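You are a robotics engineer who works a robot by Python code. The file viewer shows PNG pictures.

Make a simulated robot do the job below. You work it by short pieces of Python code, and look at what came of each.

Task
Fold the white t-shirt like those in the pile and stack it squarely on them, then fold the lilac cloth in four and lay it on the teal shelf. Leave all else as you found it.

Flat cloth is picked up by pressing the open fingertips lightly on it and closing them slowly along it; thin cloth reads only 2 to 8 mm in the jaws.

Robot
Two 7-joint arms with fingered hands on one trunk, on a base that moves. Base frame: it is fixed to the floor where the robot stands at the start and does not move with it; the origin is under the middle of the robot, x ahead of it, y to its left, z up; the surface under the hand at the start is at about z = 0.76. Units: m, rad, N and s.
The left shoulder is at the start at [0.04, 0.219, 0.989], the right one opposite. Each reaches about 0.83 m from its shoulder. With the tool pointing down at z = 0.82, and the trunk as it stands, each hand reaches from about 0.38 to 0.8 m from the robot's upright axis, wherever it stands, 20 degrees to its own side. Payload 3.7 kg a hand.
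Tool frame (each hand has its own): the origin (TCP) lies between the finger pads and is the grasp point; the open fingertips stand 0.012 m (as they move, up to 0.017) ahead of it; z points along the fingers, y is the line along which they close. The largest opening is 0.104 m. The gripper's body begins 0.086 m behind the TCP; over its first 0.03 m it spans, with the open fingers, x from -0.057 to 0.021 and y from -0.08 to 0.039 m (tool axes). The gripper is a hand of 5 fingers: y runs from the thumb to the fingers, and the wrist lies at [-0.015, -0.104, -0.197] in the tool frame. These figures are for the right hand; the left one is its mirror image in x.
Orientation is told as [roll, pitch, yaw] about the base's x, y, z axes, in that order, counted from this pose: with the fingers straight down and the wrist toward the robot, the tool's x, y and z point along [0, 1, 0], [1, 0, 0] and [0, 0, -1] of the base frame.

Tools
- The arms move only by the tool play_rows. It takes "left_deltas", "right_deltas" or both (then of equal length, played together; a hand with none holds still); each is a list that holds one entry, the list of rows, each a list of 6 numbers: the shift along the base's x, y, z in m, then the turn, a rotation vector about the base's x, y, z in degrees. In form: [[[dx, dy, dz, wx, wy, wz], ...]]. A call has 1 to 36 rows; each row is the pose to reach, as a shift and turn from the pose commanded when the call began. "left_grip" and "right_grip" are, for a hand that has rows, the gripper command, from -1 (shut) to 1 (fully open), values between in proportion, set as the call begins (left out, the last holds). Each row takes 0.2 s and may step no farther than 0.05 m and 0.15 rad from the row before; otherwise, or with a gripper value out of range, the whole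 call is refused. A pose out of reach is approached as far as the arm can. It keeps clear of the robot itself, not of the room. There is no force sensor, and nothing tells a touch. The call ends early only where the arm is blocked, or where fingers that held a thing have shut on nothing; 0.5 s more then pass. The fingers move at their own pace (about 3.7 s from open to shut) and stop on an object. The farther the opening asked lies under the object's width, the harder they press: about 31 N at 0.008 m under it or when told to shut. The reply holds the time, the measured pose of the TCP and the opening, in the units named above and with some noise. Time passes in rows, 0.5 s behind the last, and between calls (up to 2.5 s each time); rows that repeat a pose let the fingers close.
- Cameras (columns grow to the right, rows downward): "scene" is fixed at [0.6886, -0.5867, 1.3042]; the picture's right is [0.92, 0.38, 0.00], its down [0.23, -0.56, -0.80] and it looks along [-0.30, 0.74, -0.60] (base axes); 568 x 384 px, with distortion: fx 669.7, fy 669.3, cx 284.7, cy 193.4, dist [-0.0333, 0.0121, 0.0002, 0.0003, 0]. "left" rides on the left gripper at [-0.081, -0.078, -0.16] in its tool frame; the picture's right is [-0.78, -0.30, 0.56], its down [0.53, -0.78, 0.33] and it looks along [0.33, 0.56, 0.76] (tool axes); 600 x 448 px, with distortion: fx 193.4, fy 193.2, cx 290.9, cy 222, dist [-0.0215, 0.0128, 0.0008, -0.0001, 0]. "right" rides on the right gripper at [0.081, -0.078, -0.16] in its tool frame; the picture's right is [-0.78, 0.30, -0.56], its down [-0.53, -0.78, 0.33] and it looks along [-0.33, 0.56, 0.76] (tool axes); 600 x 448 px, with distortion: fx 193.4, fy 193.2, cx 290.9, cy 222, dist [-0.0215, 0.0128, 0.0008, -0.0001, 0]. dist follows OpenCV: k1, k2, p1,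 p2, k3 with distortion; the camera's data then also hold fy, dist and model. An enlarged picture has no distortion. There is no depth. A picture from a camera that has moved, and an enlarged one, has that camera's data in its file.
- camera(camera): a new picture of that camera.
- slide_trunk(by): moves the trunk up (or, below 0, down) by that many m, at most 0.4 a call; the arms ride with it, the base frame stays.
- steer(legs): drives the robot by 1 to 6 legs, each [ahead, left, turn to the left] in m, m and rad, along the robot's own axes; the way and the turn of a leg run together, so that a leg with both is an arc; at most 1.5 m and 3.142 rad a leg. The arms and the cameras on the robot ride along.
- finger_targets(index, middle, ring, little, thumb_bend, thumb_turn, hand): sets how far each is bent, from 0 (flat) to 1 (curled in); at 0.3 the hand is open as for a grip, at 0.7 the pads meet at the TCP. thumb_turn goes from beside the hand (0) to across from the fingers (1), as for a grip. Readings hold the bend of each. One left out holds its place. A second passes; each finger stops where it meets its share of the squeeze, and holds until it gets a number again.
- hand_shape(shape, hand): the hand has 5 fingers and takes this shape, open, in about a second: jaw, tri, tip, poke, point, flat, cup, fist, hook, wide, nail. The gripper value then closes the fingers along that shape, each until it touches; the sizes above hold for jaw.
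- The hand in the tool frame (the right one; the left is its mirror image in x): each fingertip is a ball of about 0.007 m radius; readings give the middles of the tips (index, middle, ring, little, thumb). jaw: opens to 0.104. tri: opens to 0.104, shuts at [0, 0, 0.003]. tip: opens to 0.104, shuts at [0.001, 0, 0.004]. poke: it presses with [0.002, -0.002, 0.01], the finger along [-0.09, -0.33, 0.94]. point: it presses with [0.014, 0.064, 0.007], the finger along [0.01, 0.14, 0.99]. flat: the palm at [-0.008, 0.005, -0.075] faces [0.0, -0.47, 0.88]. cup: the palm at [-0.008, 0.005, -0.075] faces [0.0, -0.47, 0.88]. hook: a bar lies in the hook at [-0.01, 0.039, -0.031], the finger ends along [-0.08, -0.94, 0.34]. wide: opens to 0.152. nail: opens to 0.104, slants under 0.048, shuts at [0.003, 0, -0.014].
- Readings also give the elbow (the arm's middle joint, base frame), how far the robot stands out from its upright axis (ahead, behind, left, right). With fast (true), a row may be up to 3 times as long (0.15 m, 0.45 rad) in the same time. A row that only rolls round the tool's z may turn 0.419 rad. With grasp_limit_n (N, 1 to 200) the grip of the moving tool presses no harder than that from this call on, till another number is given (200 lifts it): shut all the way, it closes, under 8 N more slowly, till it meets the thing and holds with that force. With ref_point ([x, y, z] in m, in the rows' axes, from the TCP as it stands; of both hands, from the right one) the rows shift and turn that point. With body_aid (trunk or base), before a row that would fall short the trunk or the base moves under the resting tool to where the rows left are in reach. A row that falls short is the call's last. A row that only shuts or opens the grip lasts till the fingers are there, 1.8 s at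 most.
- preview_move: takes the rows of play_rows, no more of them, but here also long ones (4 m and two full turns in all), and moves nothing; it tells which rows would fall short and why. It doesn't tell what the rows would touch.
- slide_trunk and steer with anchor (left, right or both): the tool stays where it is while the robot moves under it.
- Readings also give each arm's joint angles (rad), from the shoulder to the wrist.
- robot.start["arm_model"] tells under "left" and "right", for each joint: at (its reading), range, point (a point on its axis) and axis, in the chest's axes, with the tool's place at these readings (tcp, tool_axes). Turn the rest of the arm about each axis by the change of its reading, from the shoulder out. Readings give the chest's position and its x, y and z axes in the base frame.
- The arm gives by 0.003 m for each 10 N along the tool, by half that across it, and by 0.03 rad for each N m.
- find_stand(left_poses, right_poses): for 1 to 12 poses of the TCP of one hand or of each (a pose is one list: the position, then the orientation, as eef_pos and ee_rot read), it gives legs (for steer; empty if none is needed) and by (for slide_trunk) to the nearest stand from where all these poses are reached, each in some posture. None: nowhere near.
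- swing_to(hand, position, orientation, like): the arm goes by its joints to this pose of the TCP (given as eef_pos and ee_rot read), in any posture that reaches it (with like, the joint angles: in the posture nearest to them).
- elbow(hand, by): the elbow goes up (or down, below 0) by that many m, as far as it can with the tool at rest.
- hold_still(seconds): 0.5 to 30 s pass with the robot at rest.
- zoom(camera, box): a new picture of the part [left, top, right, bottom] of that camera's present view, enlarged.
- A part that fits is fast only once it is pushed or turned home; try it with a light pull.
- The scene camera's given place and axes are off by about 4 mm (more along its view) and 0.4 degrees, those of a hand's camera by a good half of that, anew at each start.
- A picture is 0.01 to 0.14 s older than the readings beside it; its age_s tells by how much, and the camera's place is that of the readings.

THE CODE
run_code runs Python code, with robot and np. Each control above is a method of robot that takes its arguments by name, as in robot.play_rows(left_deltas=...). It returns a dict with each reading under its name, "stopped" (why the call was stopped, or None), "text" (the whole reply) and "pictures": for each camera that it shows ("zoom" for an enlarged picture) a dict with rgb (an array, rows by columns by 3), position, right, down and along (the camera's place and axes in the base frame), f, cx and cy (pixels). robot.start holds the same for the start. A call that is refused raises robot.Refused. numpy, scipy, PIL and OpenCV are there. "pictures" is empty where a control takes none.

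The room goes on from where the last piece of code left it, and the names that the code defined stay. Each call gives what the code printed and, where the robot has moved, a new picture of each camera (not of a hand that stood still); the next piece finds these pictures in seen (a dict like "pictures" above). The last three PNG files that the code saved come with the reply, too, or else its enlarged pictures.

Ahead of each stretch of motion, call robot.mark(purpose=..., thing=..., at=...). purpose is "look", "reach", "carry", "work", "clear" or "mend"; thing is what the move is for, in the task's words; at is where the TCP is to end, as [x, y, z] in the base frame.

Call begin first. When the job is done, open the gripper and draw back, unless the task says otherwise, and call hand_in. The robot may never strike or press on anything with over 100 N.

Request:
begin()

```text
The code runs in /workdir/runs/start0.
clock: 0.0
left_eef_pos: [0.5829, 0.1322, 0.9553]
left_ee_rot: [0.001, 0.0, 0.009]
left_opening: 0.1036
left_shape: jaw
left_bend: [0.3, 0.3, 0.3, 0.3, 0.3, 0.97]
left_fingertips: [[-0.005, 0.0577, 0.0024], [0.0114, 0.0585, 0.0039], [0.0276, 0.0606, -0.0005], [0.043, 0.057, -0.019], [0.0004, -0.0593, 0.0017]]
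left_joint angles: [1.588, 0.483, -1.038, 1.508, 0.998, -1.716, 0.84]
left_elbow: [0.3289, 0.3511, 1.004]
right_eef_pos: [0.4322, -0.2826, 0.9171]
right_ee_rot: [0.0, 0.009, 0.007]
right_opening: 0.1036
right_shape: jaw
right_bend: [0.3, 0.3, 0.3, 0.3, 0.3, 0.97]
right_fingertips: [[0.0061, 0.0584, 0.0026], [-0.0111, 0.0584, 0.0044], [-0.0275, 0.0592, -0.0002], [-0.0431, 0.058, -0.0191], [-0.0004, -0.0586, 0.0022]]
right_joint angles: [-0.204, 2.213, 0.372, 2.155, 1.646, -0.876, 0.937]
right_elbow: [0.098, -0.4691, 1.177]
trunk travel left (down, up): [-0.225, 0.246]
robot x, y, heading: [0.0043, 0.0004, -0.003]
stands out: [0.66, 0.43, 0.43, 0.55]
chest position: [0.0012, -0.0007, 0.988]
chest axes: [[1.0, 0.0, -0.0013], [0.0, 1.0, 0.0008], [0.0013, -0.0008, 1.0]]
at 0 s; pictures: scene, right, left
```

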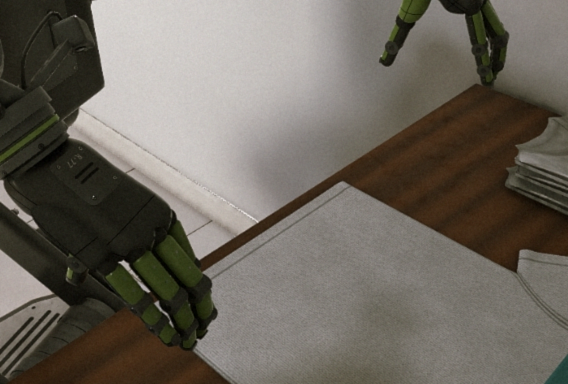

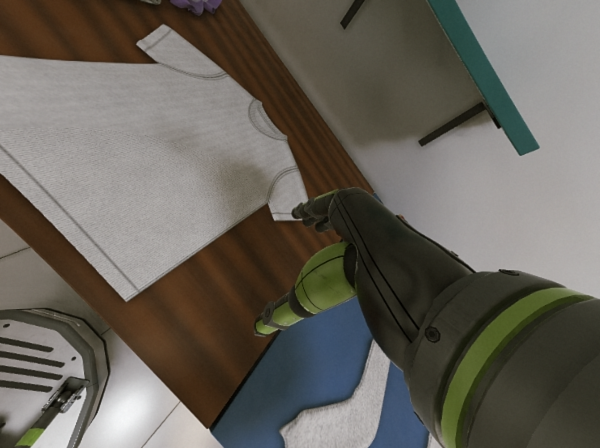

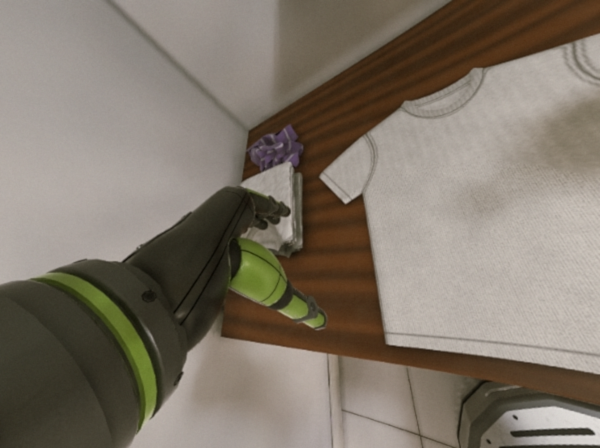

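```python
import pprint
for k,v in robot.start.items():
    if k not in ('pictures','text'): print(k, v)
for c,p in robot.start['pictures'].items():
    print(c, {k:(v if k!='rgb' else v.shape) for k,v in p.items()})
from PIL import Image
for c,p in robot.start['pictures'].items():
    Image.fromarray(p['rgb']).resize((p['rgb'].shape[1]*2,p['rgb'].shape[0]*2),Image.LANCZOS).save(f's_{c}.png')
```

```text
stopped None
clock 0.0
left_eef_pos [0.5829, 0.1322, 0.9553]
left_ee_rot [0.001, 0.0, 0.009]
left_opening 0.1036
left_shape jaw
left_bend [0.3, 0.3, 0.3, 0.3, 0.3, 0.97]
left_fingertips [[-0.005, 0.0577, 0.0024], [0.0114, 0.0585, 0.0039], [0.0276, 0.0606, -0.0005], [0.043, 0.057, -0.019], [0.0004, -0.0593, 0.0017]]
left_joint angles [1.588, 0.483, -1.038, 1.508, 0.998, -1.716, 0.84]
left_elbow [0.3289, 0.3511, 1.004]
right_eef_pos [0.4322, -0.2826, 0.9171]
right_ee_rot [0.0, 0.009, 0.007]
right_opening 0.1036
right_shape jaw
right_bend [0.3, 0.3, 0.3, 0.3, 0.3, 0.97]
right_fingertips [[0.0061, 0.0584, 0.0026], [-0.0111, 0.0584, 0.0044], [-0.0275, 0.0592, -0.0002], [-0.0431, 0.058, -0.0191], [-0.0004, -0.0586, 0.0022]]
right_joint angles [-0.204, 2.213, 0.372, 2.155, 1.646, -0.876, 0.937]
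right_elbow [0.098, -0.4691, 1.177]
trunk travel left (down, up) [-0.225, 0.246]
robot x, y, heading [0.0043, 0.0004, -0.003]
stands out [0.66, 0.43, 0.43, 0.55]
chest position [0.0012, -0.0007, 0.988]
chest axes [[1.0, 0.0, -0.0013], [0.0, 1.0, 0.0008], [0.0013, -0.0008, 1.0]]
arm_model {'left': {'at': [1.58755, 0.48311, -1.03899, 1.50796, 0.99885, -1.71601, 0.83863], 'range': [[-1.15192, 2.96706], [-0.40143, 2.56563], [-2.56563, 2.56563], [0.03491, 2.51327], [-2.86234, 2.86234], [-2.00713, 2.00713], [-3.00197, 3.00197]], 'point': [[0.0387, 0.1514, 0.0005], [0.0387, 0.2199, 0.0005], [0.123, 0.2641, 0.002], [0.3274, 0.352, 0.0157], [0.3864, 0.2936, 0.0636], [0.4752, 0.1478, 0.1661], [0.5084, 0.1482, 0.1223]], 'axis': [[0.0, -1.0, 0.0008], [-0.018, 0.0008, 0.9998], [-0.8854, -0.4645, -0.0156], [0.2511, -0.4497, -0.8571], [-0.4459, 0.7322, -0.5148], [-0.5865, -0.6735, -0.4499], [-0.6045, -0.0057, 0.7966]], 'slides': [False, False, False, False, False, False, False], 'tcp': [0.5804, 0.1339, -0.0308], 'tool_axes': [[-0.0089, 1.0, 0.0004], [1.0, 0.0089, 0.0034], [0.0034, 0.0004, -1.0]]}, 'right': {'at': [-0.20351, 2.21273, 0.37245, 2.15531, 1.64637, -0.87685, 0.93637], 'range': [[-1.15192, 2.96706], [-0.40143, 2.56563], [-2.56563, 2.56563], [0.03491, 2.51327], [-2.86234, 2.86234], [-2.00713, 2.00713], [-3.00197, 3.00197]], 'point': [[0.0387, -0.1498, 0.0008], [0.0387, -0.2184, 0.0008], [0.0502, -0.2945, 0.0567], [0.0963, -0.4679, 0.189], [0.1787, -0.4204, 0.1772], [0.3267, -0.2963, 0.1291], [0.3595, -0.2962, 0.0849]], 'axis': [[0.0, -1.0, 0.0008], [-0.9796, 0.0002, 0.2008], [0.1202, -0.8005, 0.5872], [-0.2067, 0.5584, 0.8034], [0.7435, 0.6234, -0.242], [0.6498, -0.5879, 0.4818], [0.5971, 0.0025, -0.8022]], 'slides': [False, False, False, False, False, False, False], 'tcp': [0.4299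, -0.281, -0.0688], 'tool_axes': [[-0.0062, 1.0, -0.0015], [1.0, 0.0062, -0.0059], [-0.0059, -0.0015, -1.0]]}}
scene {'position': array([ 0.6886, -0.5867,  1.3042]), 'right': array([0.9246, 0.3808, 0.    ]), 'down': array([ 0.23  , -0.5585, -0.797 ]), 'along': array([-0.3035,  0.7369, -0.604 ]), 'f': 669.7, 'cx': 284.7, 'cy': 193.4, 'fy': 669.3, 'dist': array([-0.0333,  0.0121,  0.0002,  0.0003,  0.    ]), 'model': 'radial', 'age_s': 0.04, 'rgb': (384, 568, 3)}
right {'position': array([ 0.3553, -0.2028,  1.0774]), 'right': array([ 0.3065, -0.7739,  0.5542]), 'down': array([-0.7757, -0.5405, -0.3258]), 'along': array([ 0.5516, -0.3301, -0.766 ]), 'f': 193.4, 'cx': 290.9, 'cy': 222.0, 'fy': 193.2, 'dist': array([-0.0215,  0.0128,  0.0008, -0.0001,  0.    ]), 'model': 'radial', 'age_s': 0.019, 'rgb': (448, 600, 3)}
left {'position': array([0.506 , 0.051 , 1.1145]), 'right': array([-0.288 , -0.7778, -0.5587]), 'down': array([-0.7817,  0.528 , -0.332 ]), 'along': array([ 0.5532,  0.3411, -0.76  ]), 'f': 193.4, 'cx': 290.9, 'cy': 222.0, 'fy': 193.2, 'dist': array([-0.0215,  0.0128,  0.0008, -0.0001,  0.    ]), 'model': 'radial', 'age_s': 0.034, 'rgb': (448, 600, 3)}
at 0 s; pictures: s_scene.png, s_right.png, s_left.png
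```

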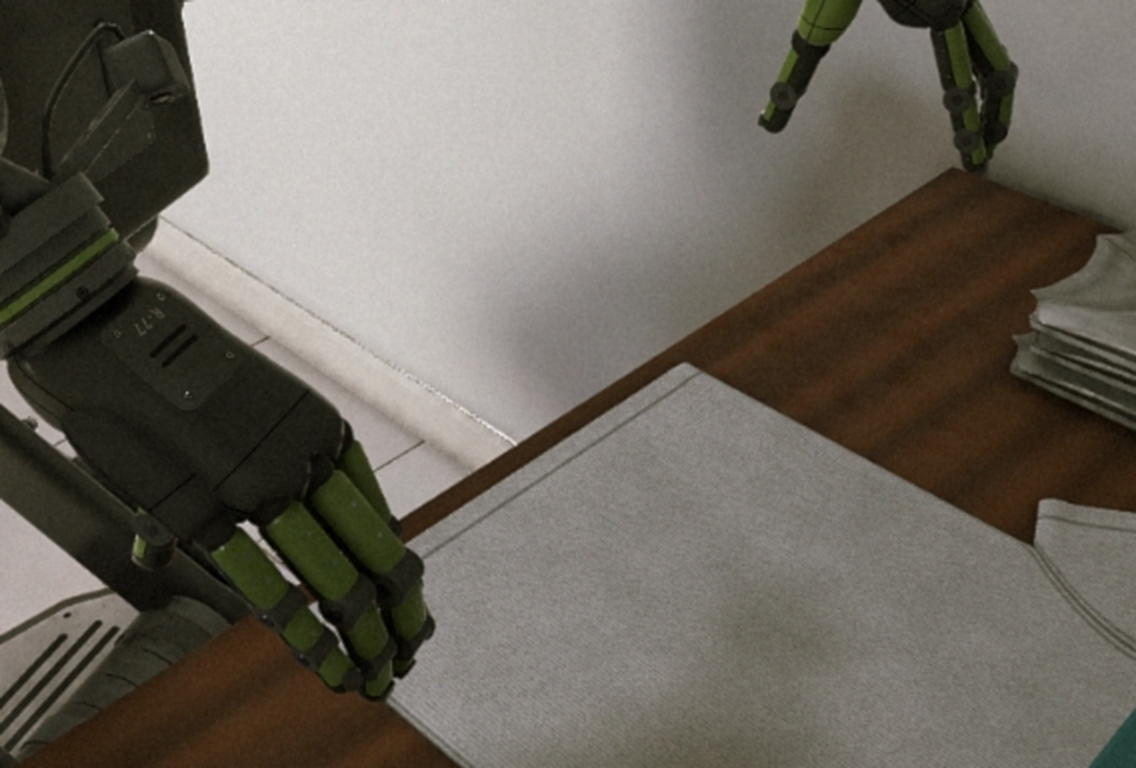

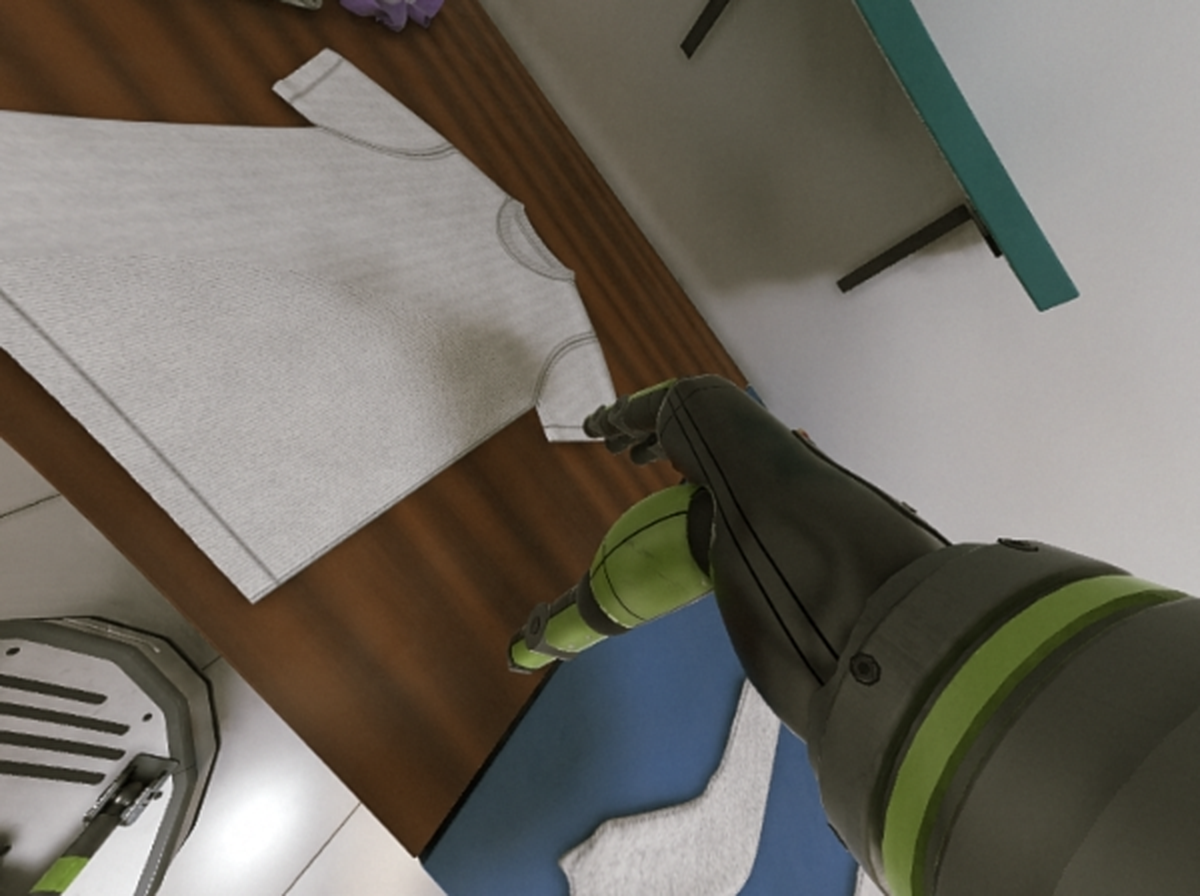

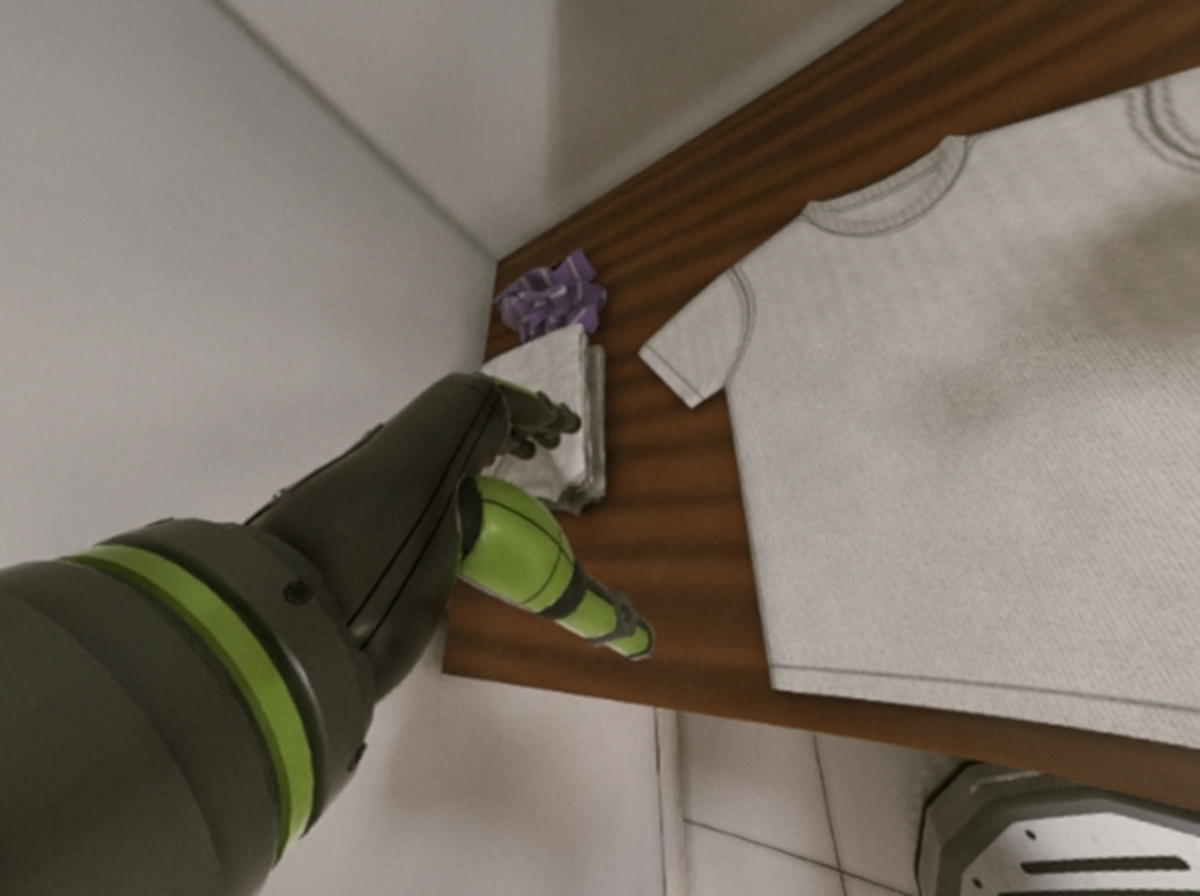

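```python
import cv2
from PIL import Image, ImageDraw
def K(p):
    return np.array([[p['f'],0,p['cx']],[0,p.get('fy',p['f']),p['cy']],[0,0,1.]])
def D(p):
    d=p.get('dist',None)
    return np.zeros(5) if d is None else np.array(d,float)
def Rm(p): return np.array([p['right'],p['down'],p['along']],float)
def ray(p,u,v):
    xy=cv2.undistortPoints(np.array([[[u,v]]],float),K(p),D(p))[0,0]
    d=Rm(p).T@np.array([xy[0],xy[1],1.]); return d/np.linalg.norm(d)
def bp(p,u,v,z=0.76):
    d=ray(p,u,v); o=np.array(p['position']); t=(z-o[2])/d[2]; return o+t*d
def proj(p,P):
    P=np.atleast_2d(np.array(P,float)); c=(P-np.array(p['position']))@Rm(p).T
    x=c[:,0]/c[:,2]; y=c[:,1]/c[:,2]; d=D(p); r2=x*x+y*y
    rad=1+d[0]*r2+d[1]*r2*r2+d[4]*r2**3
    xd=x*rad+2*d[2]*x*y+d[3]*(r2+2*x*x); yd=y*rad+d[2]*(r2+2*y*y)+2*d[3]*x*y
    k=K(p); uv=np.stack([k[0,0]*xd+k[0,2],k[1,1]*yd+k[1,2]],1)
    uv[c[:,2]<0.02]=-1000
    return uv
def tri(obs):
    A=np.zeros((3,3));b=np.zeros(3)
    for p,u,v in obs:
        d=ray(p,u,v);M=np.eye(3)-np.outer(d,d);A+=M;b+=M@np.array(p['position'])
    X=np.linalg.solve(A,b)
    return X,[float(np.linalg.norm(np.cross(X-np.array(p['position']),ray(p,u,v)))) for p,u,v in obs]
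def ortho(p,name,z=0.76,xr=(0.25,1.0),yr=(-0.6,0.7),res=0.001,grid=0.05,marks=()):
    xs=np.arange(xr[1],xr[0],-res); ys=np.arange(yr[1],yr[0],-res)
    X,Y=np.meshgrid(xs,ys,indexing='ij')
    uv=proj(p,np.stack([X.ravel(),Y.ravel(),np.full(X.size,z)],1)).astype(np.float32)
    im=cv2.remap(p['rgb'],uv[:,0].reshape(X.shape),uv[:,1].reshape(X.shape),cv2.INTER_CUBIC)
    I=Image.fromarray(im); dr=ImageDraw.Draw(I,'RGBA')
    if grid:
        for x in np.arange(np.ceil(xr[0]/grid)*grid,xr[1],grid):
            r=(xr[1]-x)/res; dr.line([(0,r),(I.width,r)],fill=(0,255,255,60)); dr.text((2,r-11),f'{x:.2f}',fill=(255,255,0,255))
        for y in np.arange(np.ceil(yr[0]/grid)*grid,yr[1],grid):
            c=(yr[1]-y)/res; dr.line([(c,0),(c,I.height)],fill=(0,255,255,60)); dr.text((c+2,2),f'{y:.2f}',fill=(255,255,0,255))
    for m in marks:
        r=(xr[1]-m[0])/res;c=(yr[1]-m[1])/res; dr.ellipse([c-3,r-3,c+3,r+3],outline=(255,0,0,255))
    if name: I.save(name)
    return I
S=robot.start['pictures']
for c in S: ortho(S[c],f'o_{c}.png')
```

```text
at 0 s; pictures: o_scene.png, o_right.png, o_left.png
```

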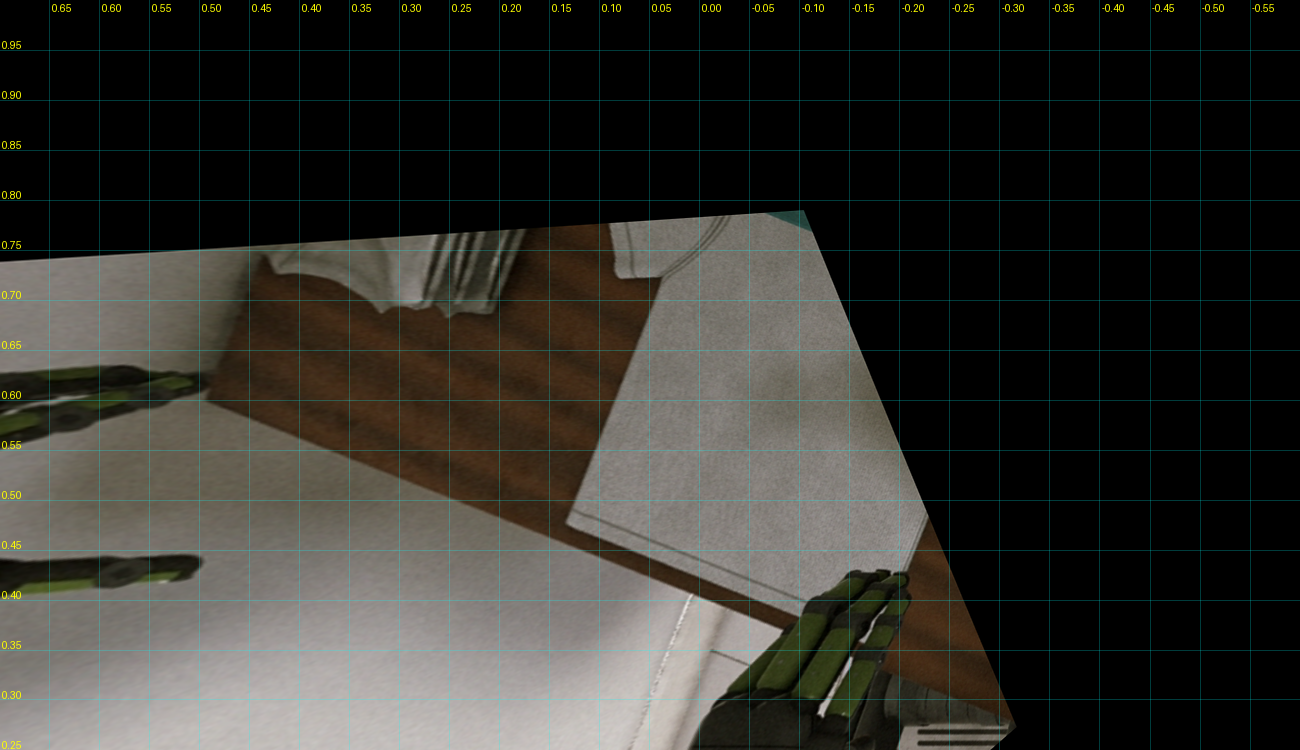

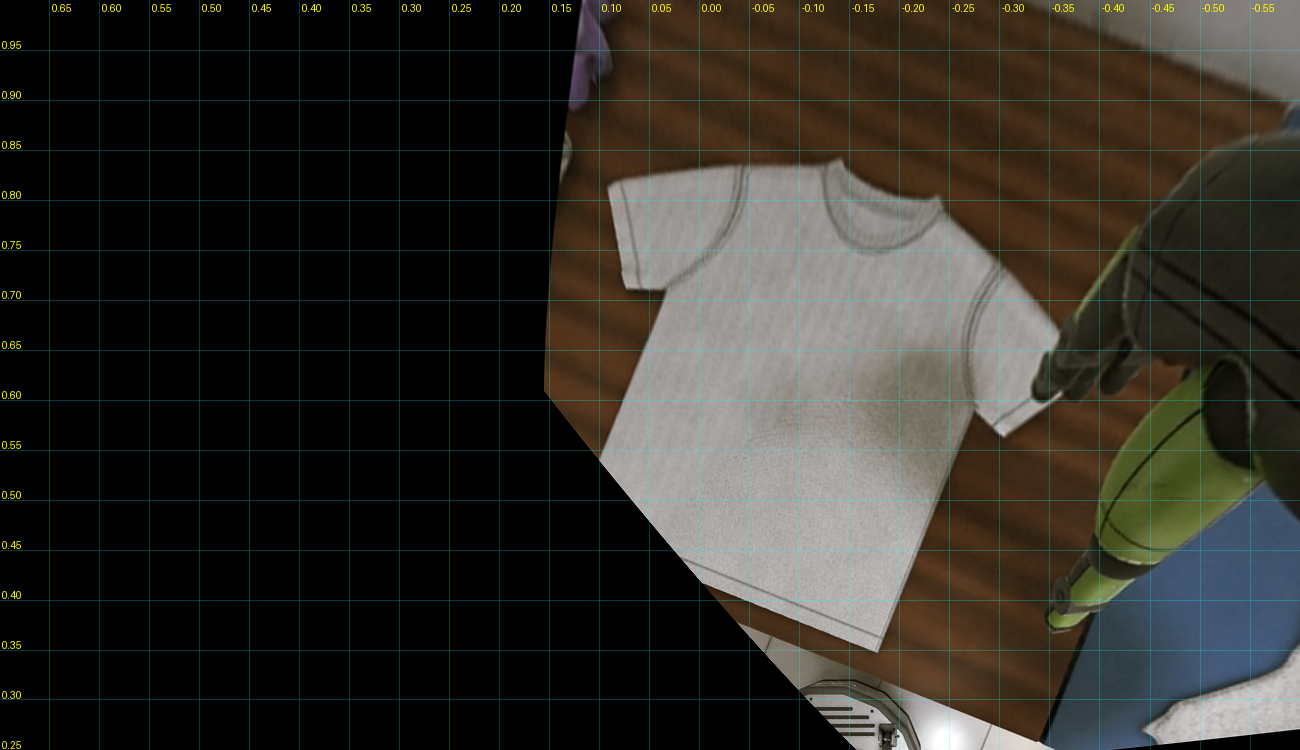

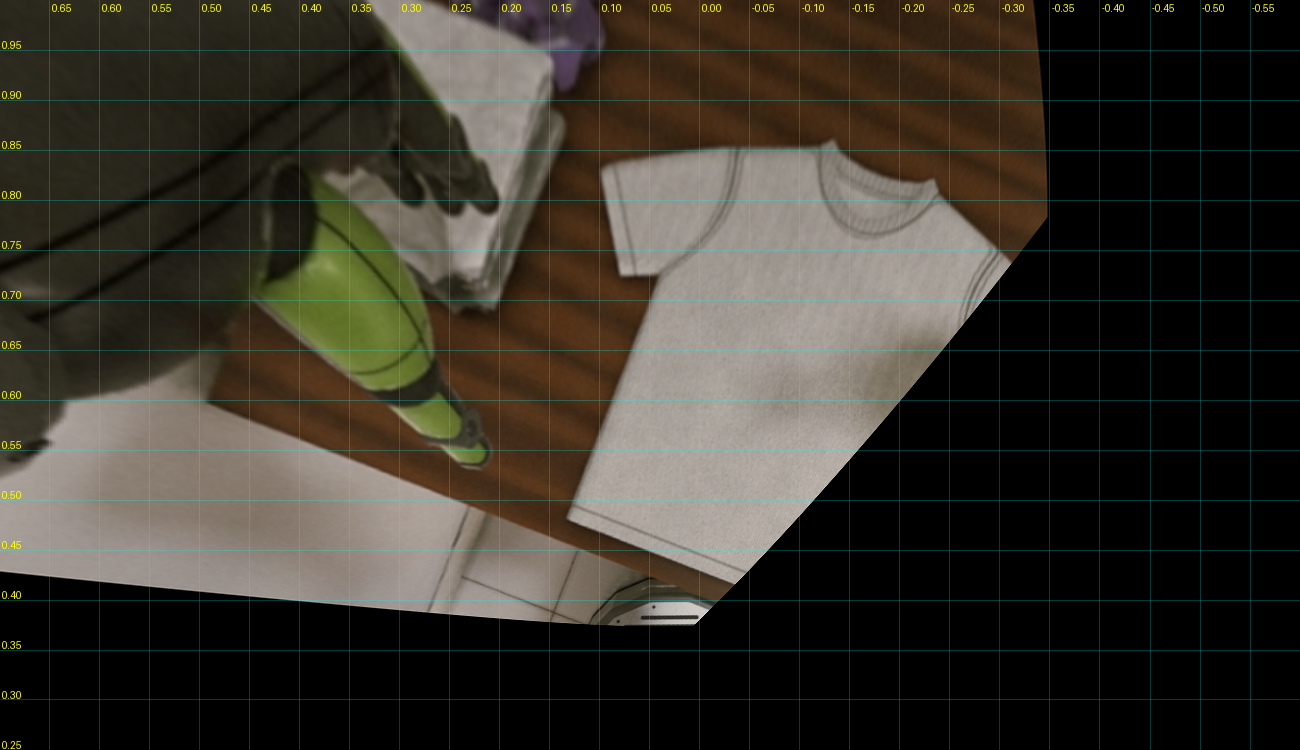

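```python
z1=robot.zoom(camera='left',box=[220,110,380,270])['pictures']['zoom']
z2=robot.zoom(camera='scene',box=[468,100,568,230])['pictures']['zoom']
z3=robot.zoom(camera='right',box=[100,0,260,100])['pictures']['zoom']
print({k:(v if k!='rgb' else v.shape) for k,v in z1.items()})
```

```text
{'position': array([0.506 , 0.051 , 1.1145]), 'right': array([-0.288 , -0.7778, -0.5587]), 'down': array([-0.7817,  0.528 , -0.332 ]), 'along': array([ 0.5532,  0.3411, -0.76  ]), 'f': 535.0, 'cx': 274.4, 'cy': 313.2, 'age_s': 0.034, 'rgb': (447, 600, 3)}
at 0 s; pictures: 002_zoom.png, 003_zoom.png, 004_zoom.png
```

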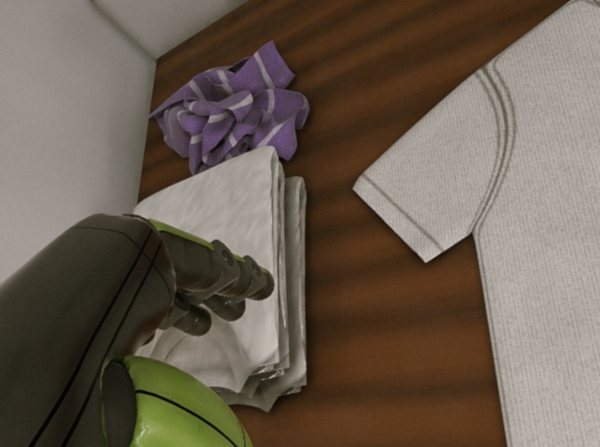

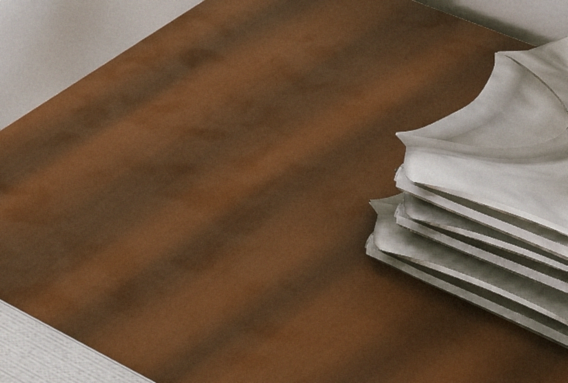

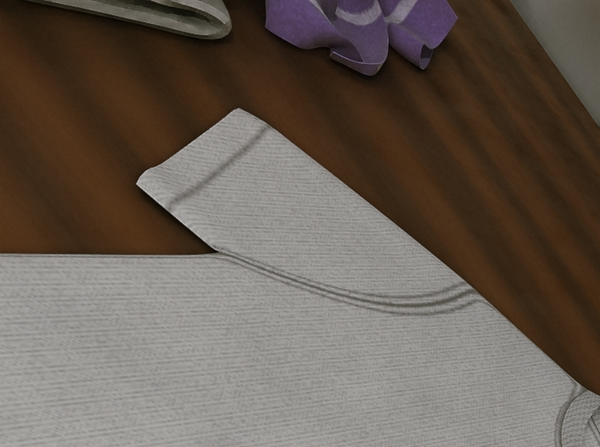

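```python
z1=robot.zoom(camera='left',box=[235,155,335,265])['pictures']['zoom']
z2=robot.zoom(camera='scene',box=[488,110,568,220])['pictures']['zoom']
z3=robot.zoom(camera='left',box=[390,50,500,130])['pictures']['zoom']
for i,z in enumerate([z1,z2,z3]):
    a=z['rgb'].astype(float); a=(a-a.min())/(np.percentile(a,99.8)-a.min())*255
    Image.fromarray(a.clip(0,255).astype(np.uint8)).resize((a.shape[1]*2,a.shape[0]*2),Image.LANCZOS).save(f'z{i}.png')
```

```text
at 0 s; pictures: z0.png, z1.png, z2.png
```

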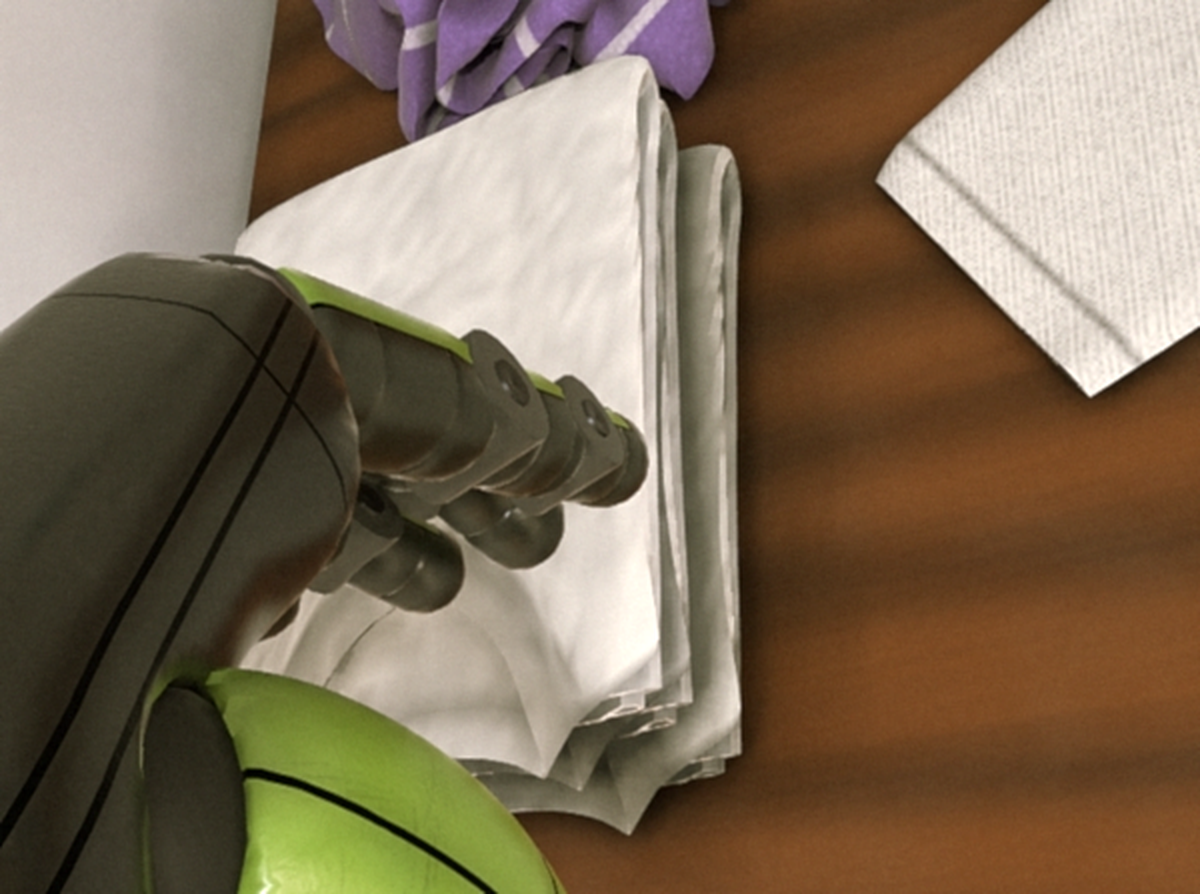

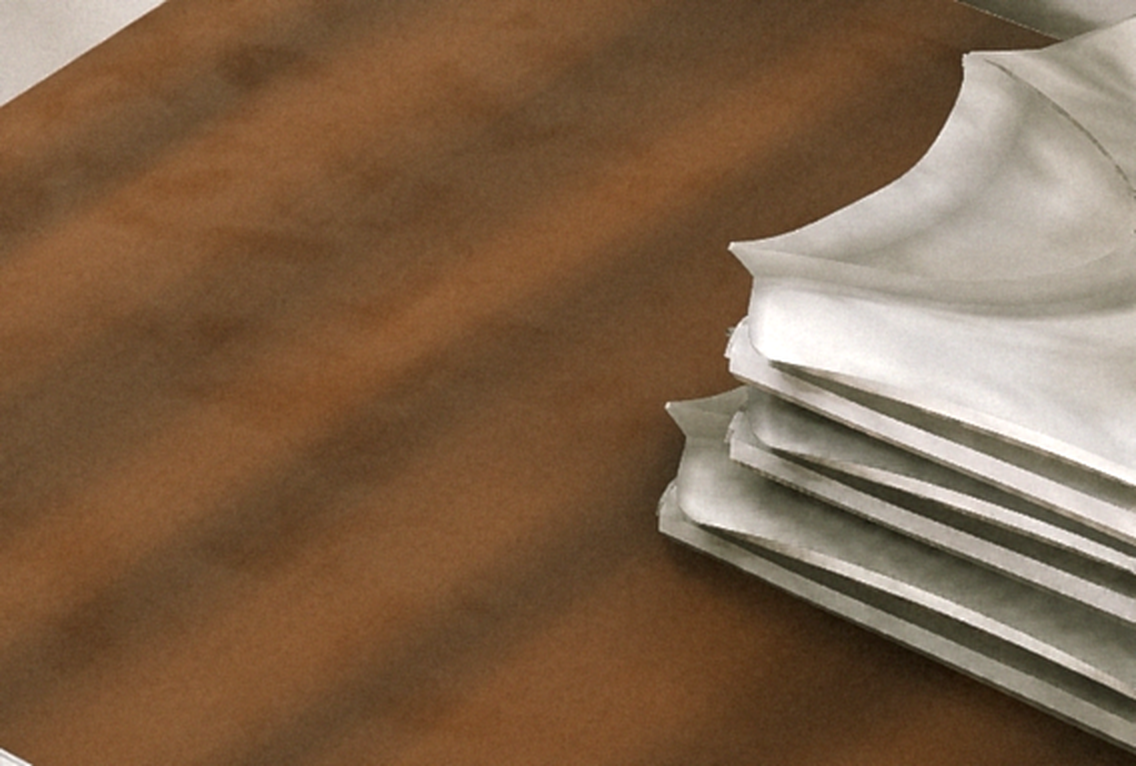

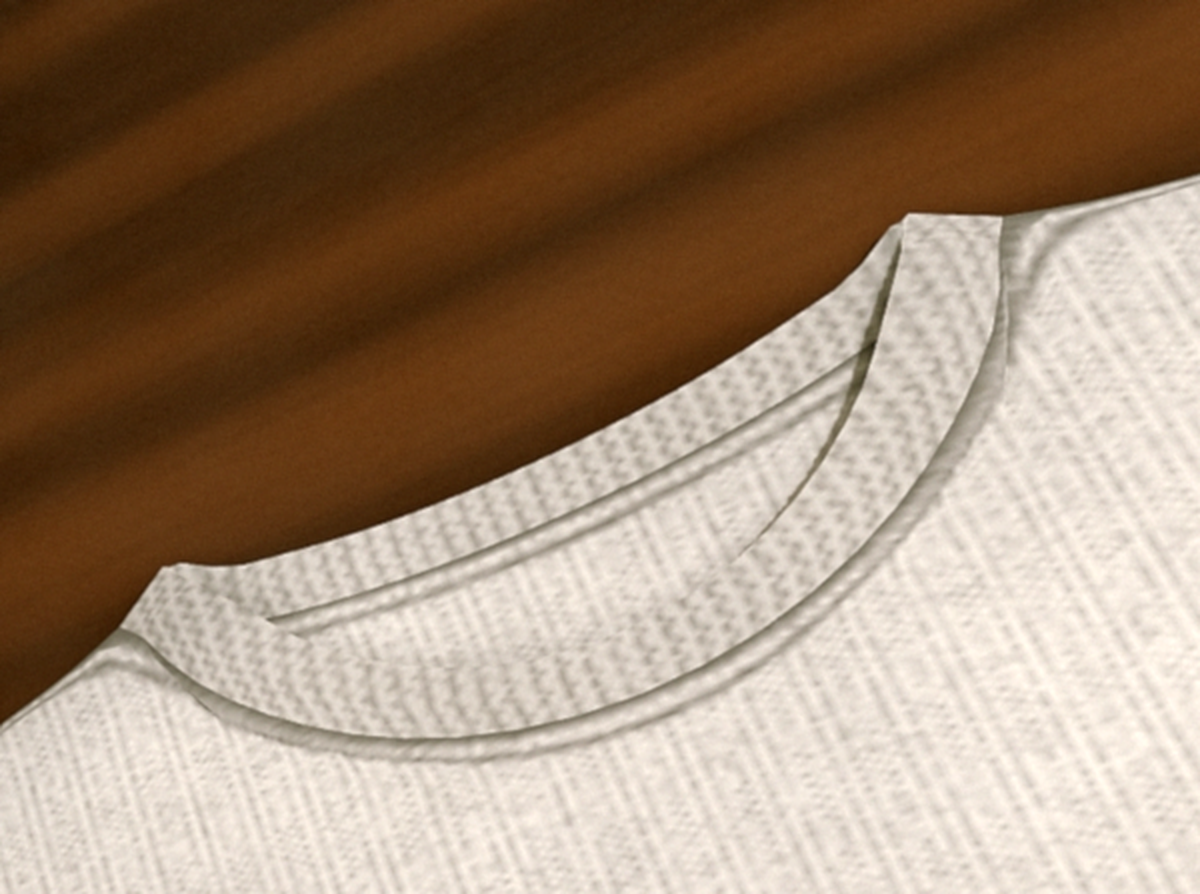

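```python
zs=robot.zoom(camera='right',box=[320,0,560,180])['pictures']['zoom']
zr=robot.zoom(camera='right',box=[120,10,330,167])['pictures']['zoom']
zl=robot.zoom(camera='left',box=[300,40,520,215])['pictures']['zoom']
for n,z in (('zs',zs),('zr',zr),('zl',zl)):
    Image.fromarray(z['rgb']).resize((z['rgb'].shape[1]*2,z['rgb'].shape[0]*2),Image.LANCZOS).save(n+'.png')
```

```text
at 0 s; pictures: zs.png, zr.png, zl.png
```

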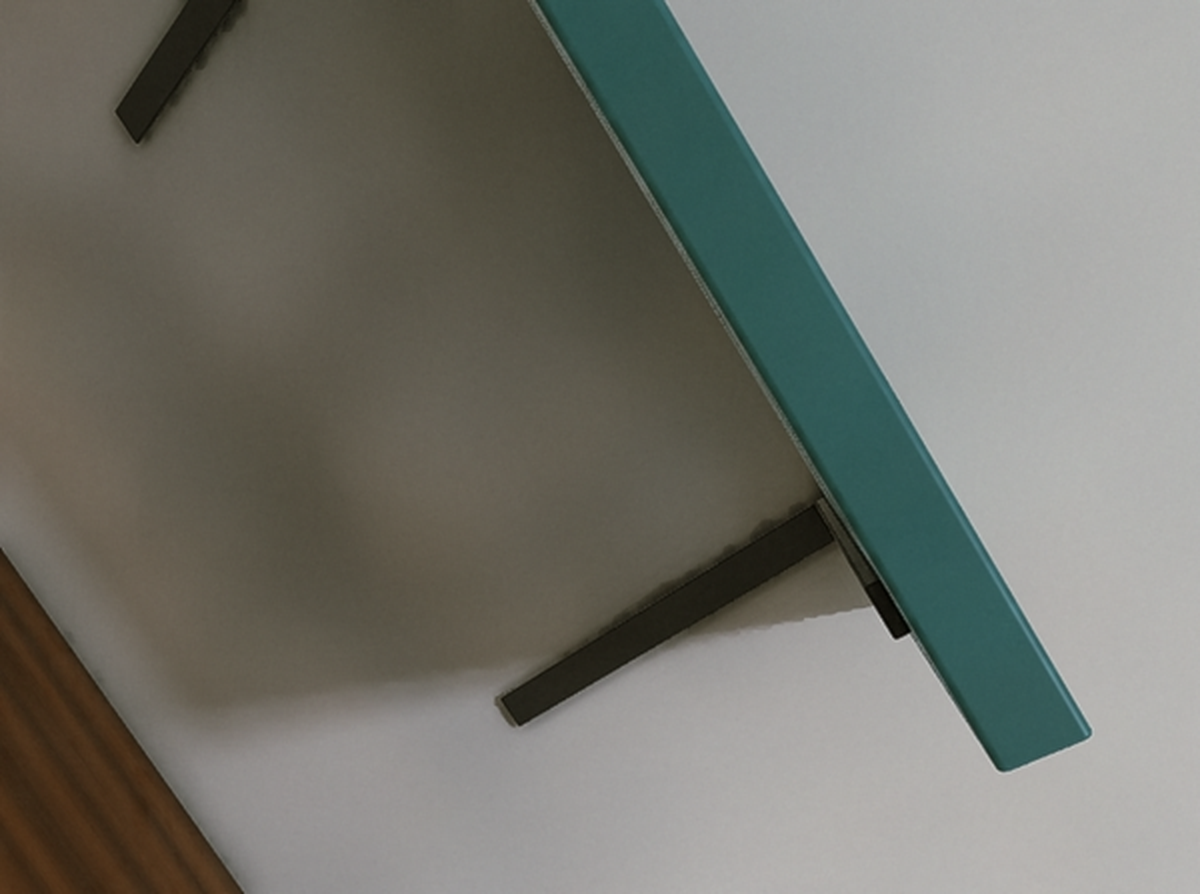

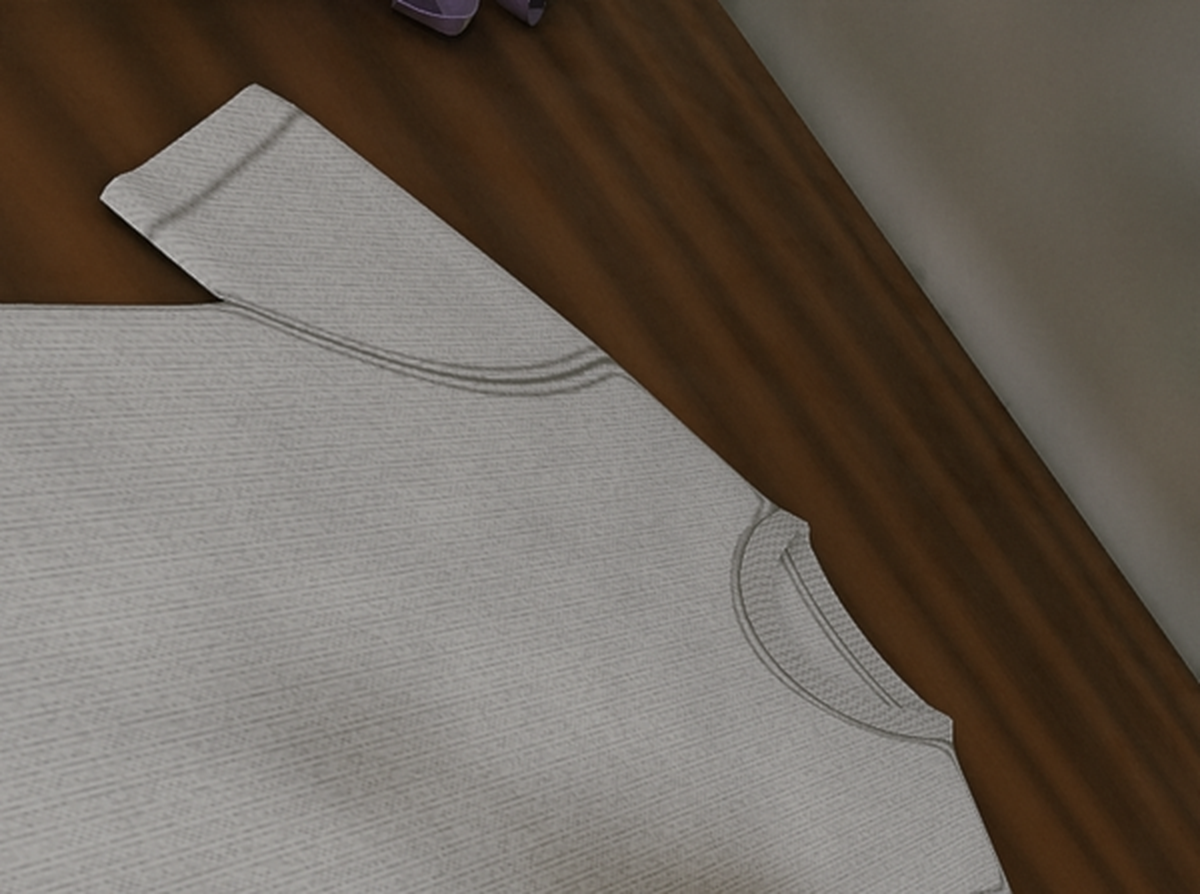

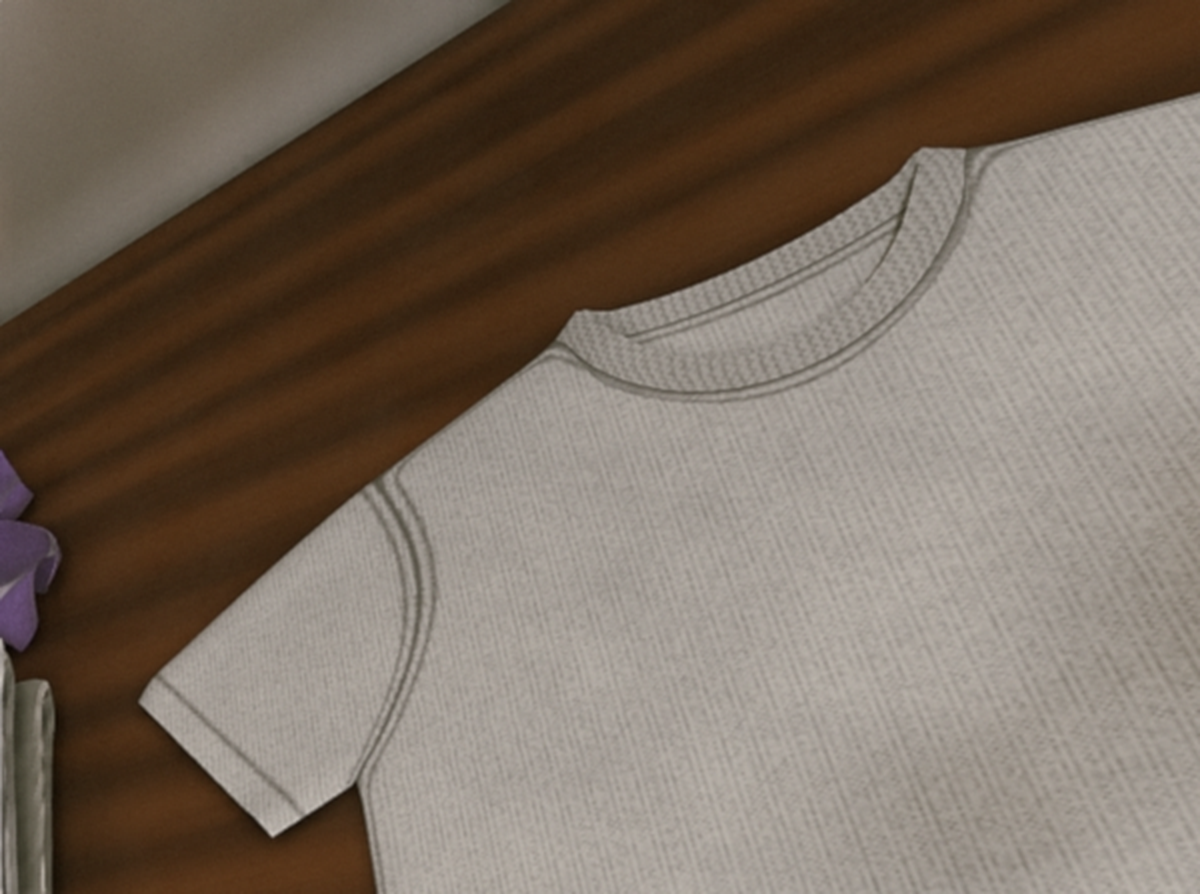

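```python
np.set_printoptions(precision=4,suppress=True)
h=lambda z,u,v:(z,(u+.5)/2-.5,(v+.5)/2-.5)
sc=S['scene']; Lc=S['left']; Rc=S['right']
pts={'collarL':[h(zr,808,522),h(zl,580,311)],'collarR':[h(zr,953,718),h(zl,922,148)],
'slvLtop':[h(zr,254,84),h(zl,139,701)],'slvLbot':[h(zr,101,198),h(zl,273,837),h(sc,1041,499)],
'pitL':[h(zr,220,300),h(zl,358,782),h(sc,1033,545)],'hemL':[h(sc,686,362),h(Lc,773,688)],'tabFL':[h(sc,953,168),h(Lc,443,672)]}
for k,o in pts.items():
    X,e=tri(o); print(k,X,np.round(e,4), [bp(*a,z=0.762)[:2] for a in o])
A=bp(*h(Lc,443,672)); B=bp(*h(Rc,418,857)); print('front corners',A,B)
d=A-B; th=np.arctan2(d[0],d[1]); print(np.degrees(th))
for n,a in (('backR1',h(zs,0,548)),('backR2',h(zs,245,893)),('backL',h(Lc,497,262)),('backL2',h(Lc,900,2)),('backRcorner',h(Rc,748,385))):
    P=bp(*a); print(n,P, P[0]*np.cos(th)-P[1]*np.sin(th), P[0]*np.sin(th)+P[1]*np.cos(th))
```

```text
collarL [ 0.8681 -0.1382  0.7462] [0.0026 0.0026] [array([ 0.8394, -0.1406]), array([ 0.8557, -0.1321])]
collarR [ 0.8306 -0.2428  0.7443] [0.0026 0.0026] [array([ 0.8015, -0.2395]), array([ 0.818 , -0.2313])]
slvLtop [0.8339 0.1023 0.7489] [0.0037 0.0037] [array([0.8094, 0.0899]), array([0.8265, 0.0991])]
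slvLbot [0.7226 0.0804 0.7573] [0.0049 0.0029 0.0033] [array([0.7102, 0.0719]), array([0.7229, 0.0792]), array([0.7227, 0.0798])]
pitL [0.7236 0.0416 0.7546] [0.0047 0.0036 0.0025] [array([0.7083, 0.0327]), array([0.7231, 0.0407]), array([0.7233, 0.0369])]
hemL [0.4803 0.1324 0.7619] [0.0015 0.0015] [array([0.479 , 0.1318]), array([0.4817, 0.1328])]
tabFL [0.5997 0.497  0.7565] [0.0016 0.0016] [array([0.6015, 0.4886]), array([0.597 , 0.4883])]
front corners [0.5975 0.4908 0.76  ] [ 0.259  -0.3388  0.76  ]
22.195589044693673
backR1 [ 1.0158 -0.2786  0.76  ] 1.0457673774687886 0.1257639622334693
backR2 [ 0.915 -0.546  0.76 ] 1.0534482457254646 -0.1598377451930892
backL [1.2386 0.2457 0.76  ] 1.0540378106728119 0.6953767485413336
backL2 [ 1.0178 -0.3284  0.76  ] 1.0664158593598354 0.0803674266034175
backRcorner [ 0.8899 -0.5882  0.76  ] 1.0461383654846261 -0.208483245639701
at 0 s; pictures: none, as the robot has not moved
```

```python
TH=np.radians(22.1)
EU=np.array([np.cos(TH),-np.sin(TH),0]); EV=np.array([np.sin(TH),np.cos(TH),0]); EZ=np.array([0,0,1.])
MT=np.array([EU,EV,EZ])
def T(P): return np.array(P,float)@MT.T      # base -> table (u,v,z)
def B(Q): return np.array(Q,float)@MT        # table -> base
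def bpa(p,u,v,ax,val):
    o=T(p['position']); d=T(ray(p,u,v)); return o+d*(val-o[ax])/d[ax]
for n,a in (('brR bottom',h(zs,510,712)),('brR top',h(zs,826,520)),('brL bottom',h(zs,127,126))):
    print(n,bpa(*a,0,1.048))
print('cam',T(zs['position']))
for uu in (0.75,0.8,0.85,0.9):
    print(uu,'shelf corner bot',bpa(*h(zs,1001,771),0,uu),'top',bpa(*h(zs,1091,735),0,uu),'arm end',bpa(*h(zs,897,636),0,uu), 'scene',bpa(*h(sc,1136,712),0,uu),bpa(*h(sc,1090,767),0,uu))
def orthoT(p,name,z=0.76,ur=(0.3,1.08),vr=(-0.3,0.75),res=0.001,grid=0.05,marks=(),gain=None):
    us=np.arange(ur[1],ur[0],-res); vs=np.arange(vr[1],vr[0],-res)
    U,V=np.meshgrid(us,vs,indexing='ij')
    uv=proj(p,B(np.stack([U.ravel(),V.ravel(),np.full(U.size,z)],1))).astype(np.float32)
    im=cv2.remap(p['rgb'],uv[:,0].reshape(U.shape),uv[:,1].reshape(U.shape),cv2.INTER_CUBIC)
    if gain: im=(im.astype(float)*gain).clip(0,255).astype(np.uint8)
    I=Image.fromarray(im); dr=ImageDraw.Draw(I,'RGBA')
    if grid:
        for x in np.arange(np.ceil(ur[0]/grid)*grid,ur[1],grid):
            r=(ur[1]-x)/res; dr.line([(0,r),(I.width,r)],fill=(0,255,255,60)); dr.text((2,r-11),f'{x:.2f}',fill=(255,255,0,255))
        for y in np.arange(np.ceil(vr[0]/grid)*grid,vr[1],grid):
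            c=(vr[1]-y)/res; dr.line([(c,0),(c,I.height)],fill=(0,255,255,60)); dr.text((c+2,2),f'{y:.2f}',fill=(255,255,0,255))
    for m in marks:
        r=(ur[1]-m[0])/res;c=(vr[1]-m[1])/res; dr.ellipse([c-3,r-3,c+3,r+3],outline=(255,0,0,255))
    if name: I.save(name)
    return I
orthoT(Lc,'a.png'); orthoT(Rc,'b.png')
pp={'top tip R':[h(z1,546,777),h(z2,731,244)],'bot tip R':[h(z1,630,833),h(z2,667,403)],'bot hem corner':[h(z1,741,753),h(z2,660,530)],'top hem corner':[h(z1,661,688),h(z2,730,372)],'mid hem':[h(z1,691,700),h(z2,730,458)]}
for k,o in pp.items():
    X,e=tri(o); print(k,T(X),np.round(e,4))
```

```text
brR bottom [ 1.048  -0.1472  0.9416]
brR top [ 1.048  -0.146   1.0731]
brL bottom [1.048  0.2155 0.9395]
cam [ 0.4055 -0.0542  1.0774]
0.75 shelf corner bot [ 0.75   -0.1781  1.0788] top [ 0.75   -0.1782  1.0929] arm end [ 0.75   -0.1365  1.0755] scene [0.75  0.262 0.731] [0.75   0.2083 0.7345]
0.8 shelf corner bot [ 0.8    -0.1961  1.079 ] top [ 0.8    -0.1962  1.0952] arm end [ 0.8    -0.1484  1.0752] scene [0.8    0.0107 0.9946] [ 0.8    -0.0183  0.9965]
0.85 shelf corner bot [ 0.85   -0.2141  1.0791] top [ 0.85   -0.2142  1.0974] arm end [ 0.85   -0.1604  1.0749] scene [ 0.85   -0.2406  1.2581] [ 0.85   -0.2449  1.2584]
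0.9 shelf corner bot [ 0.9    -0.2321  1.0793] top [ 0.9    -0.2322  1.0997] arm end [ 0.9    -0.1723  1.0746] scene [ 0.9    -0.4919  1.5217] [ 0.9    -0.4715  1.5204]
top tip R [0.5475 0.4791 0.8083] [0.0008 0.0008]
bot tip R [0.5416 0.4818 0.7663] [0.0006 0.0006]
bot hem corner [0.5605 0.4486 0.762 ] [0.0001 0.0001]
top hem corner [0.567  0.4469 0.8037] [0. 0.]
mid hem [0.5698 0.4509 0.7831] [0.0003 0.0003]
at 0 s; pictures: a.png, b.png
```

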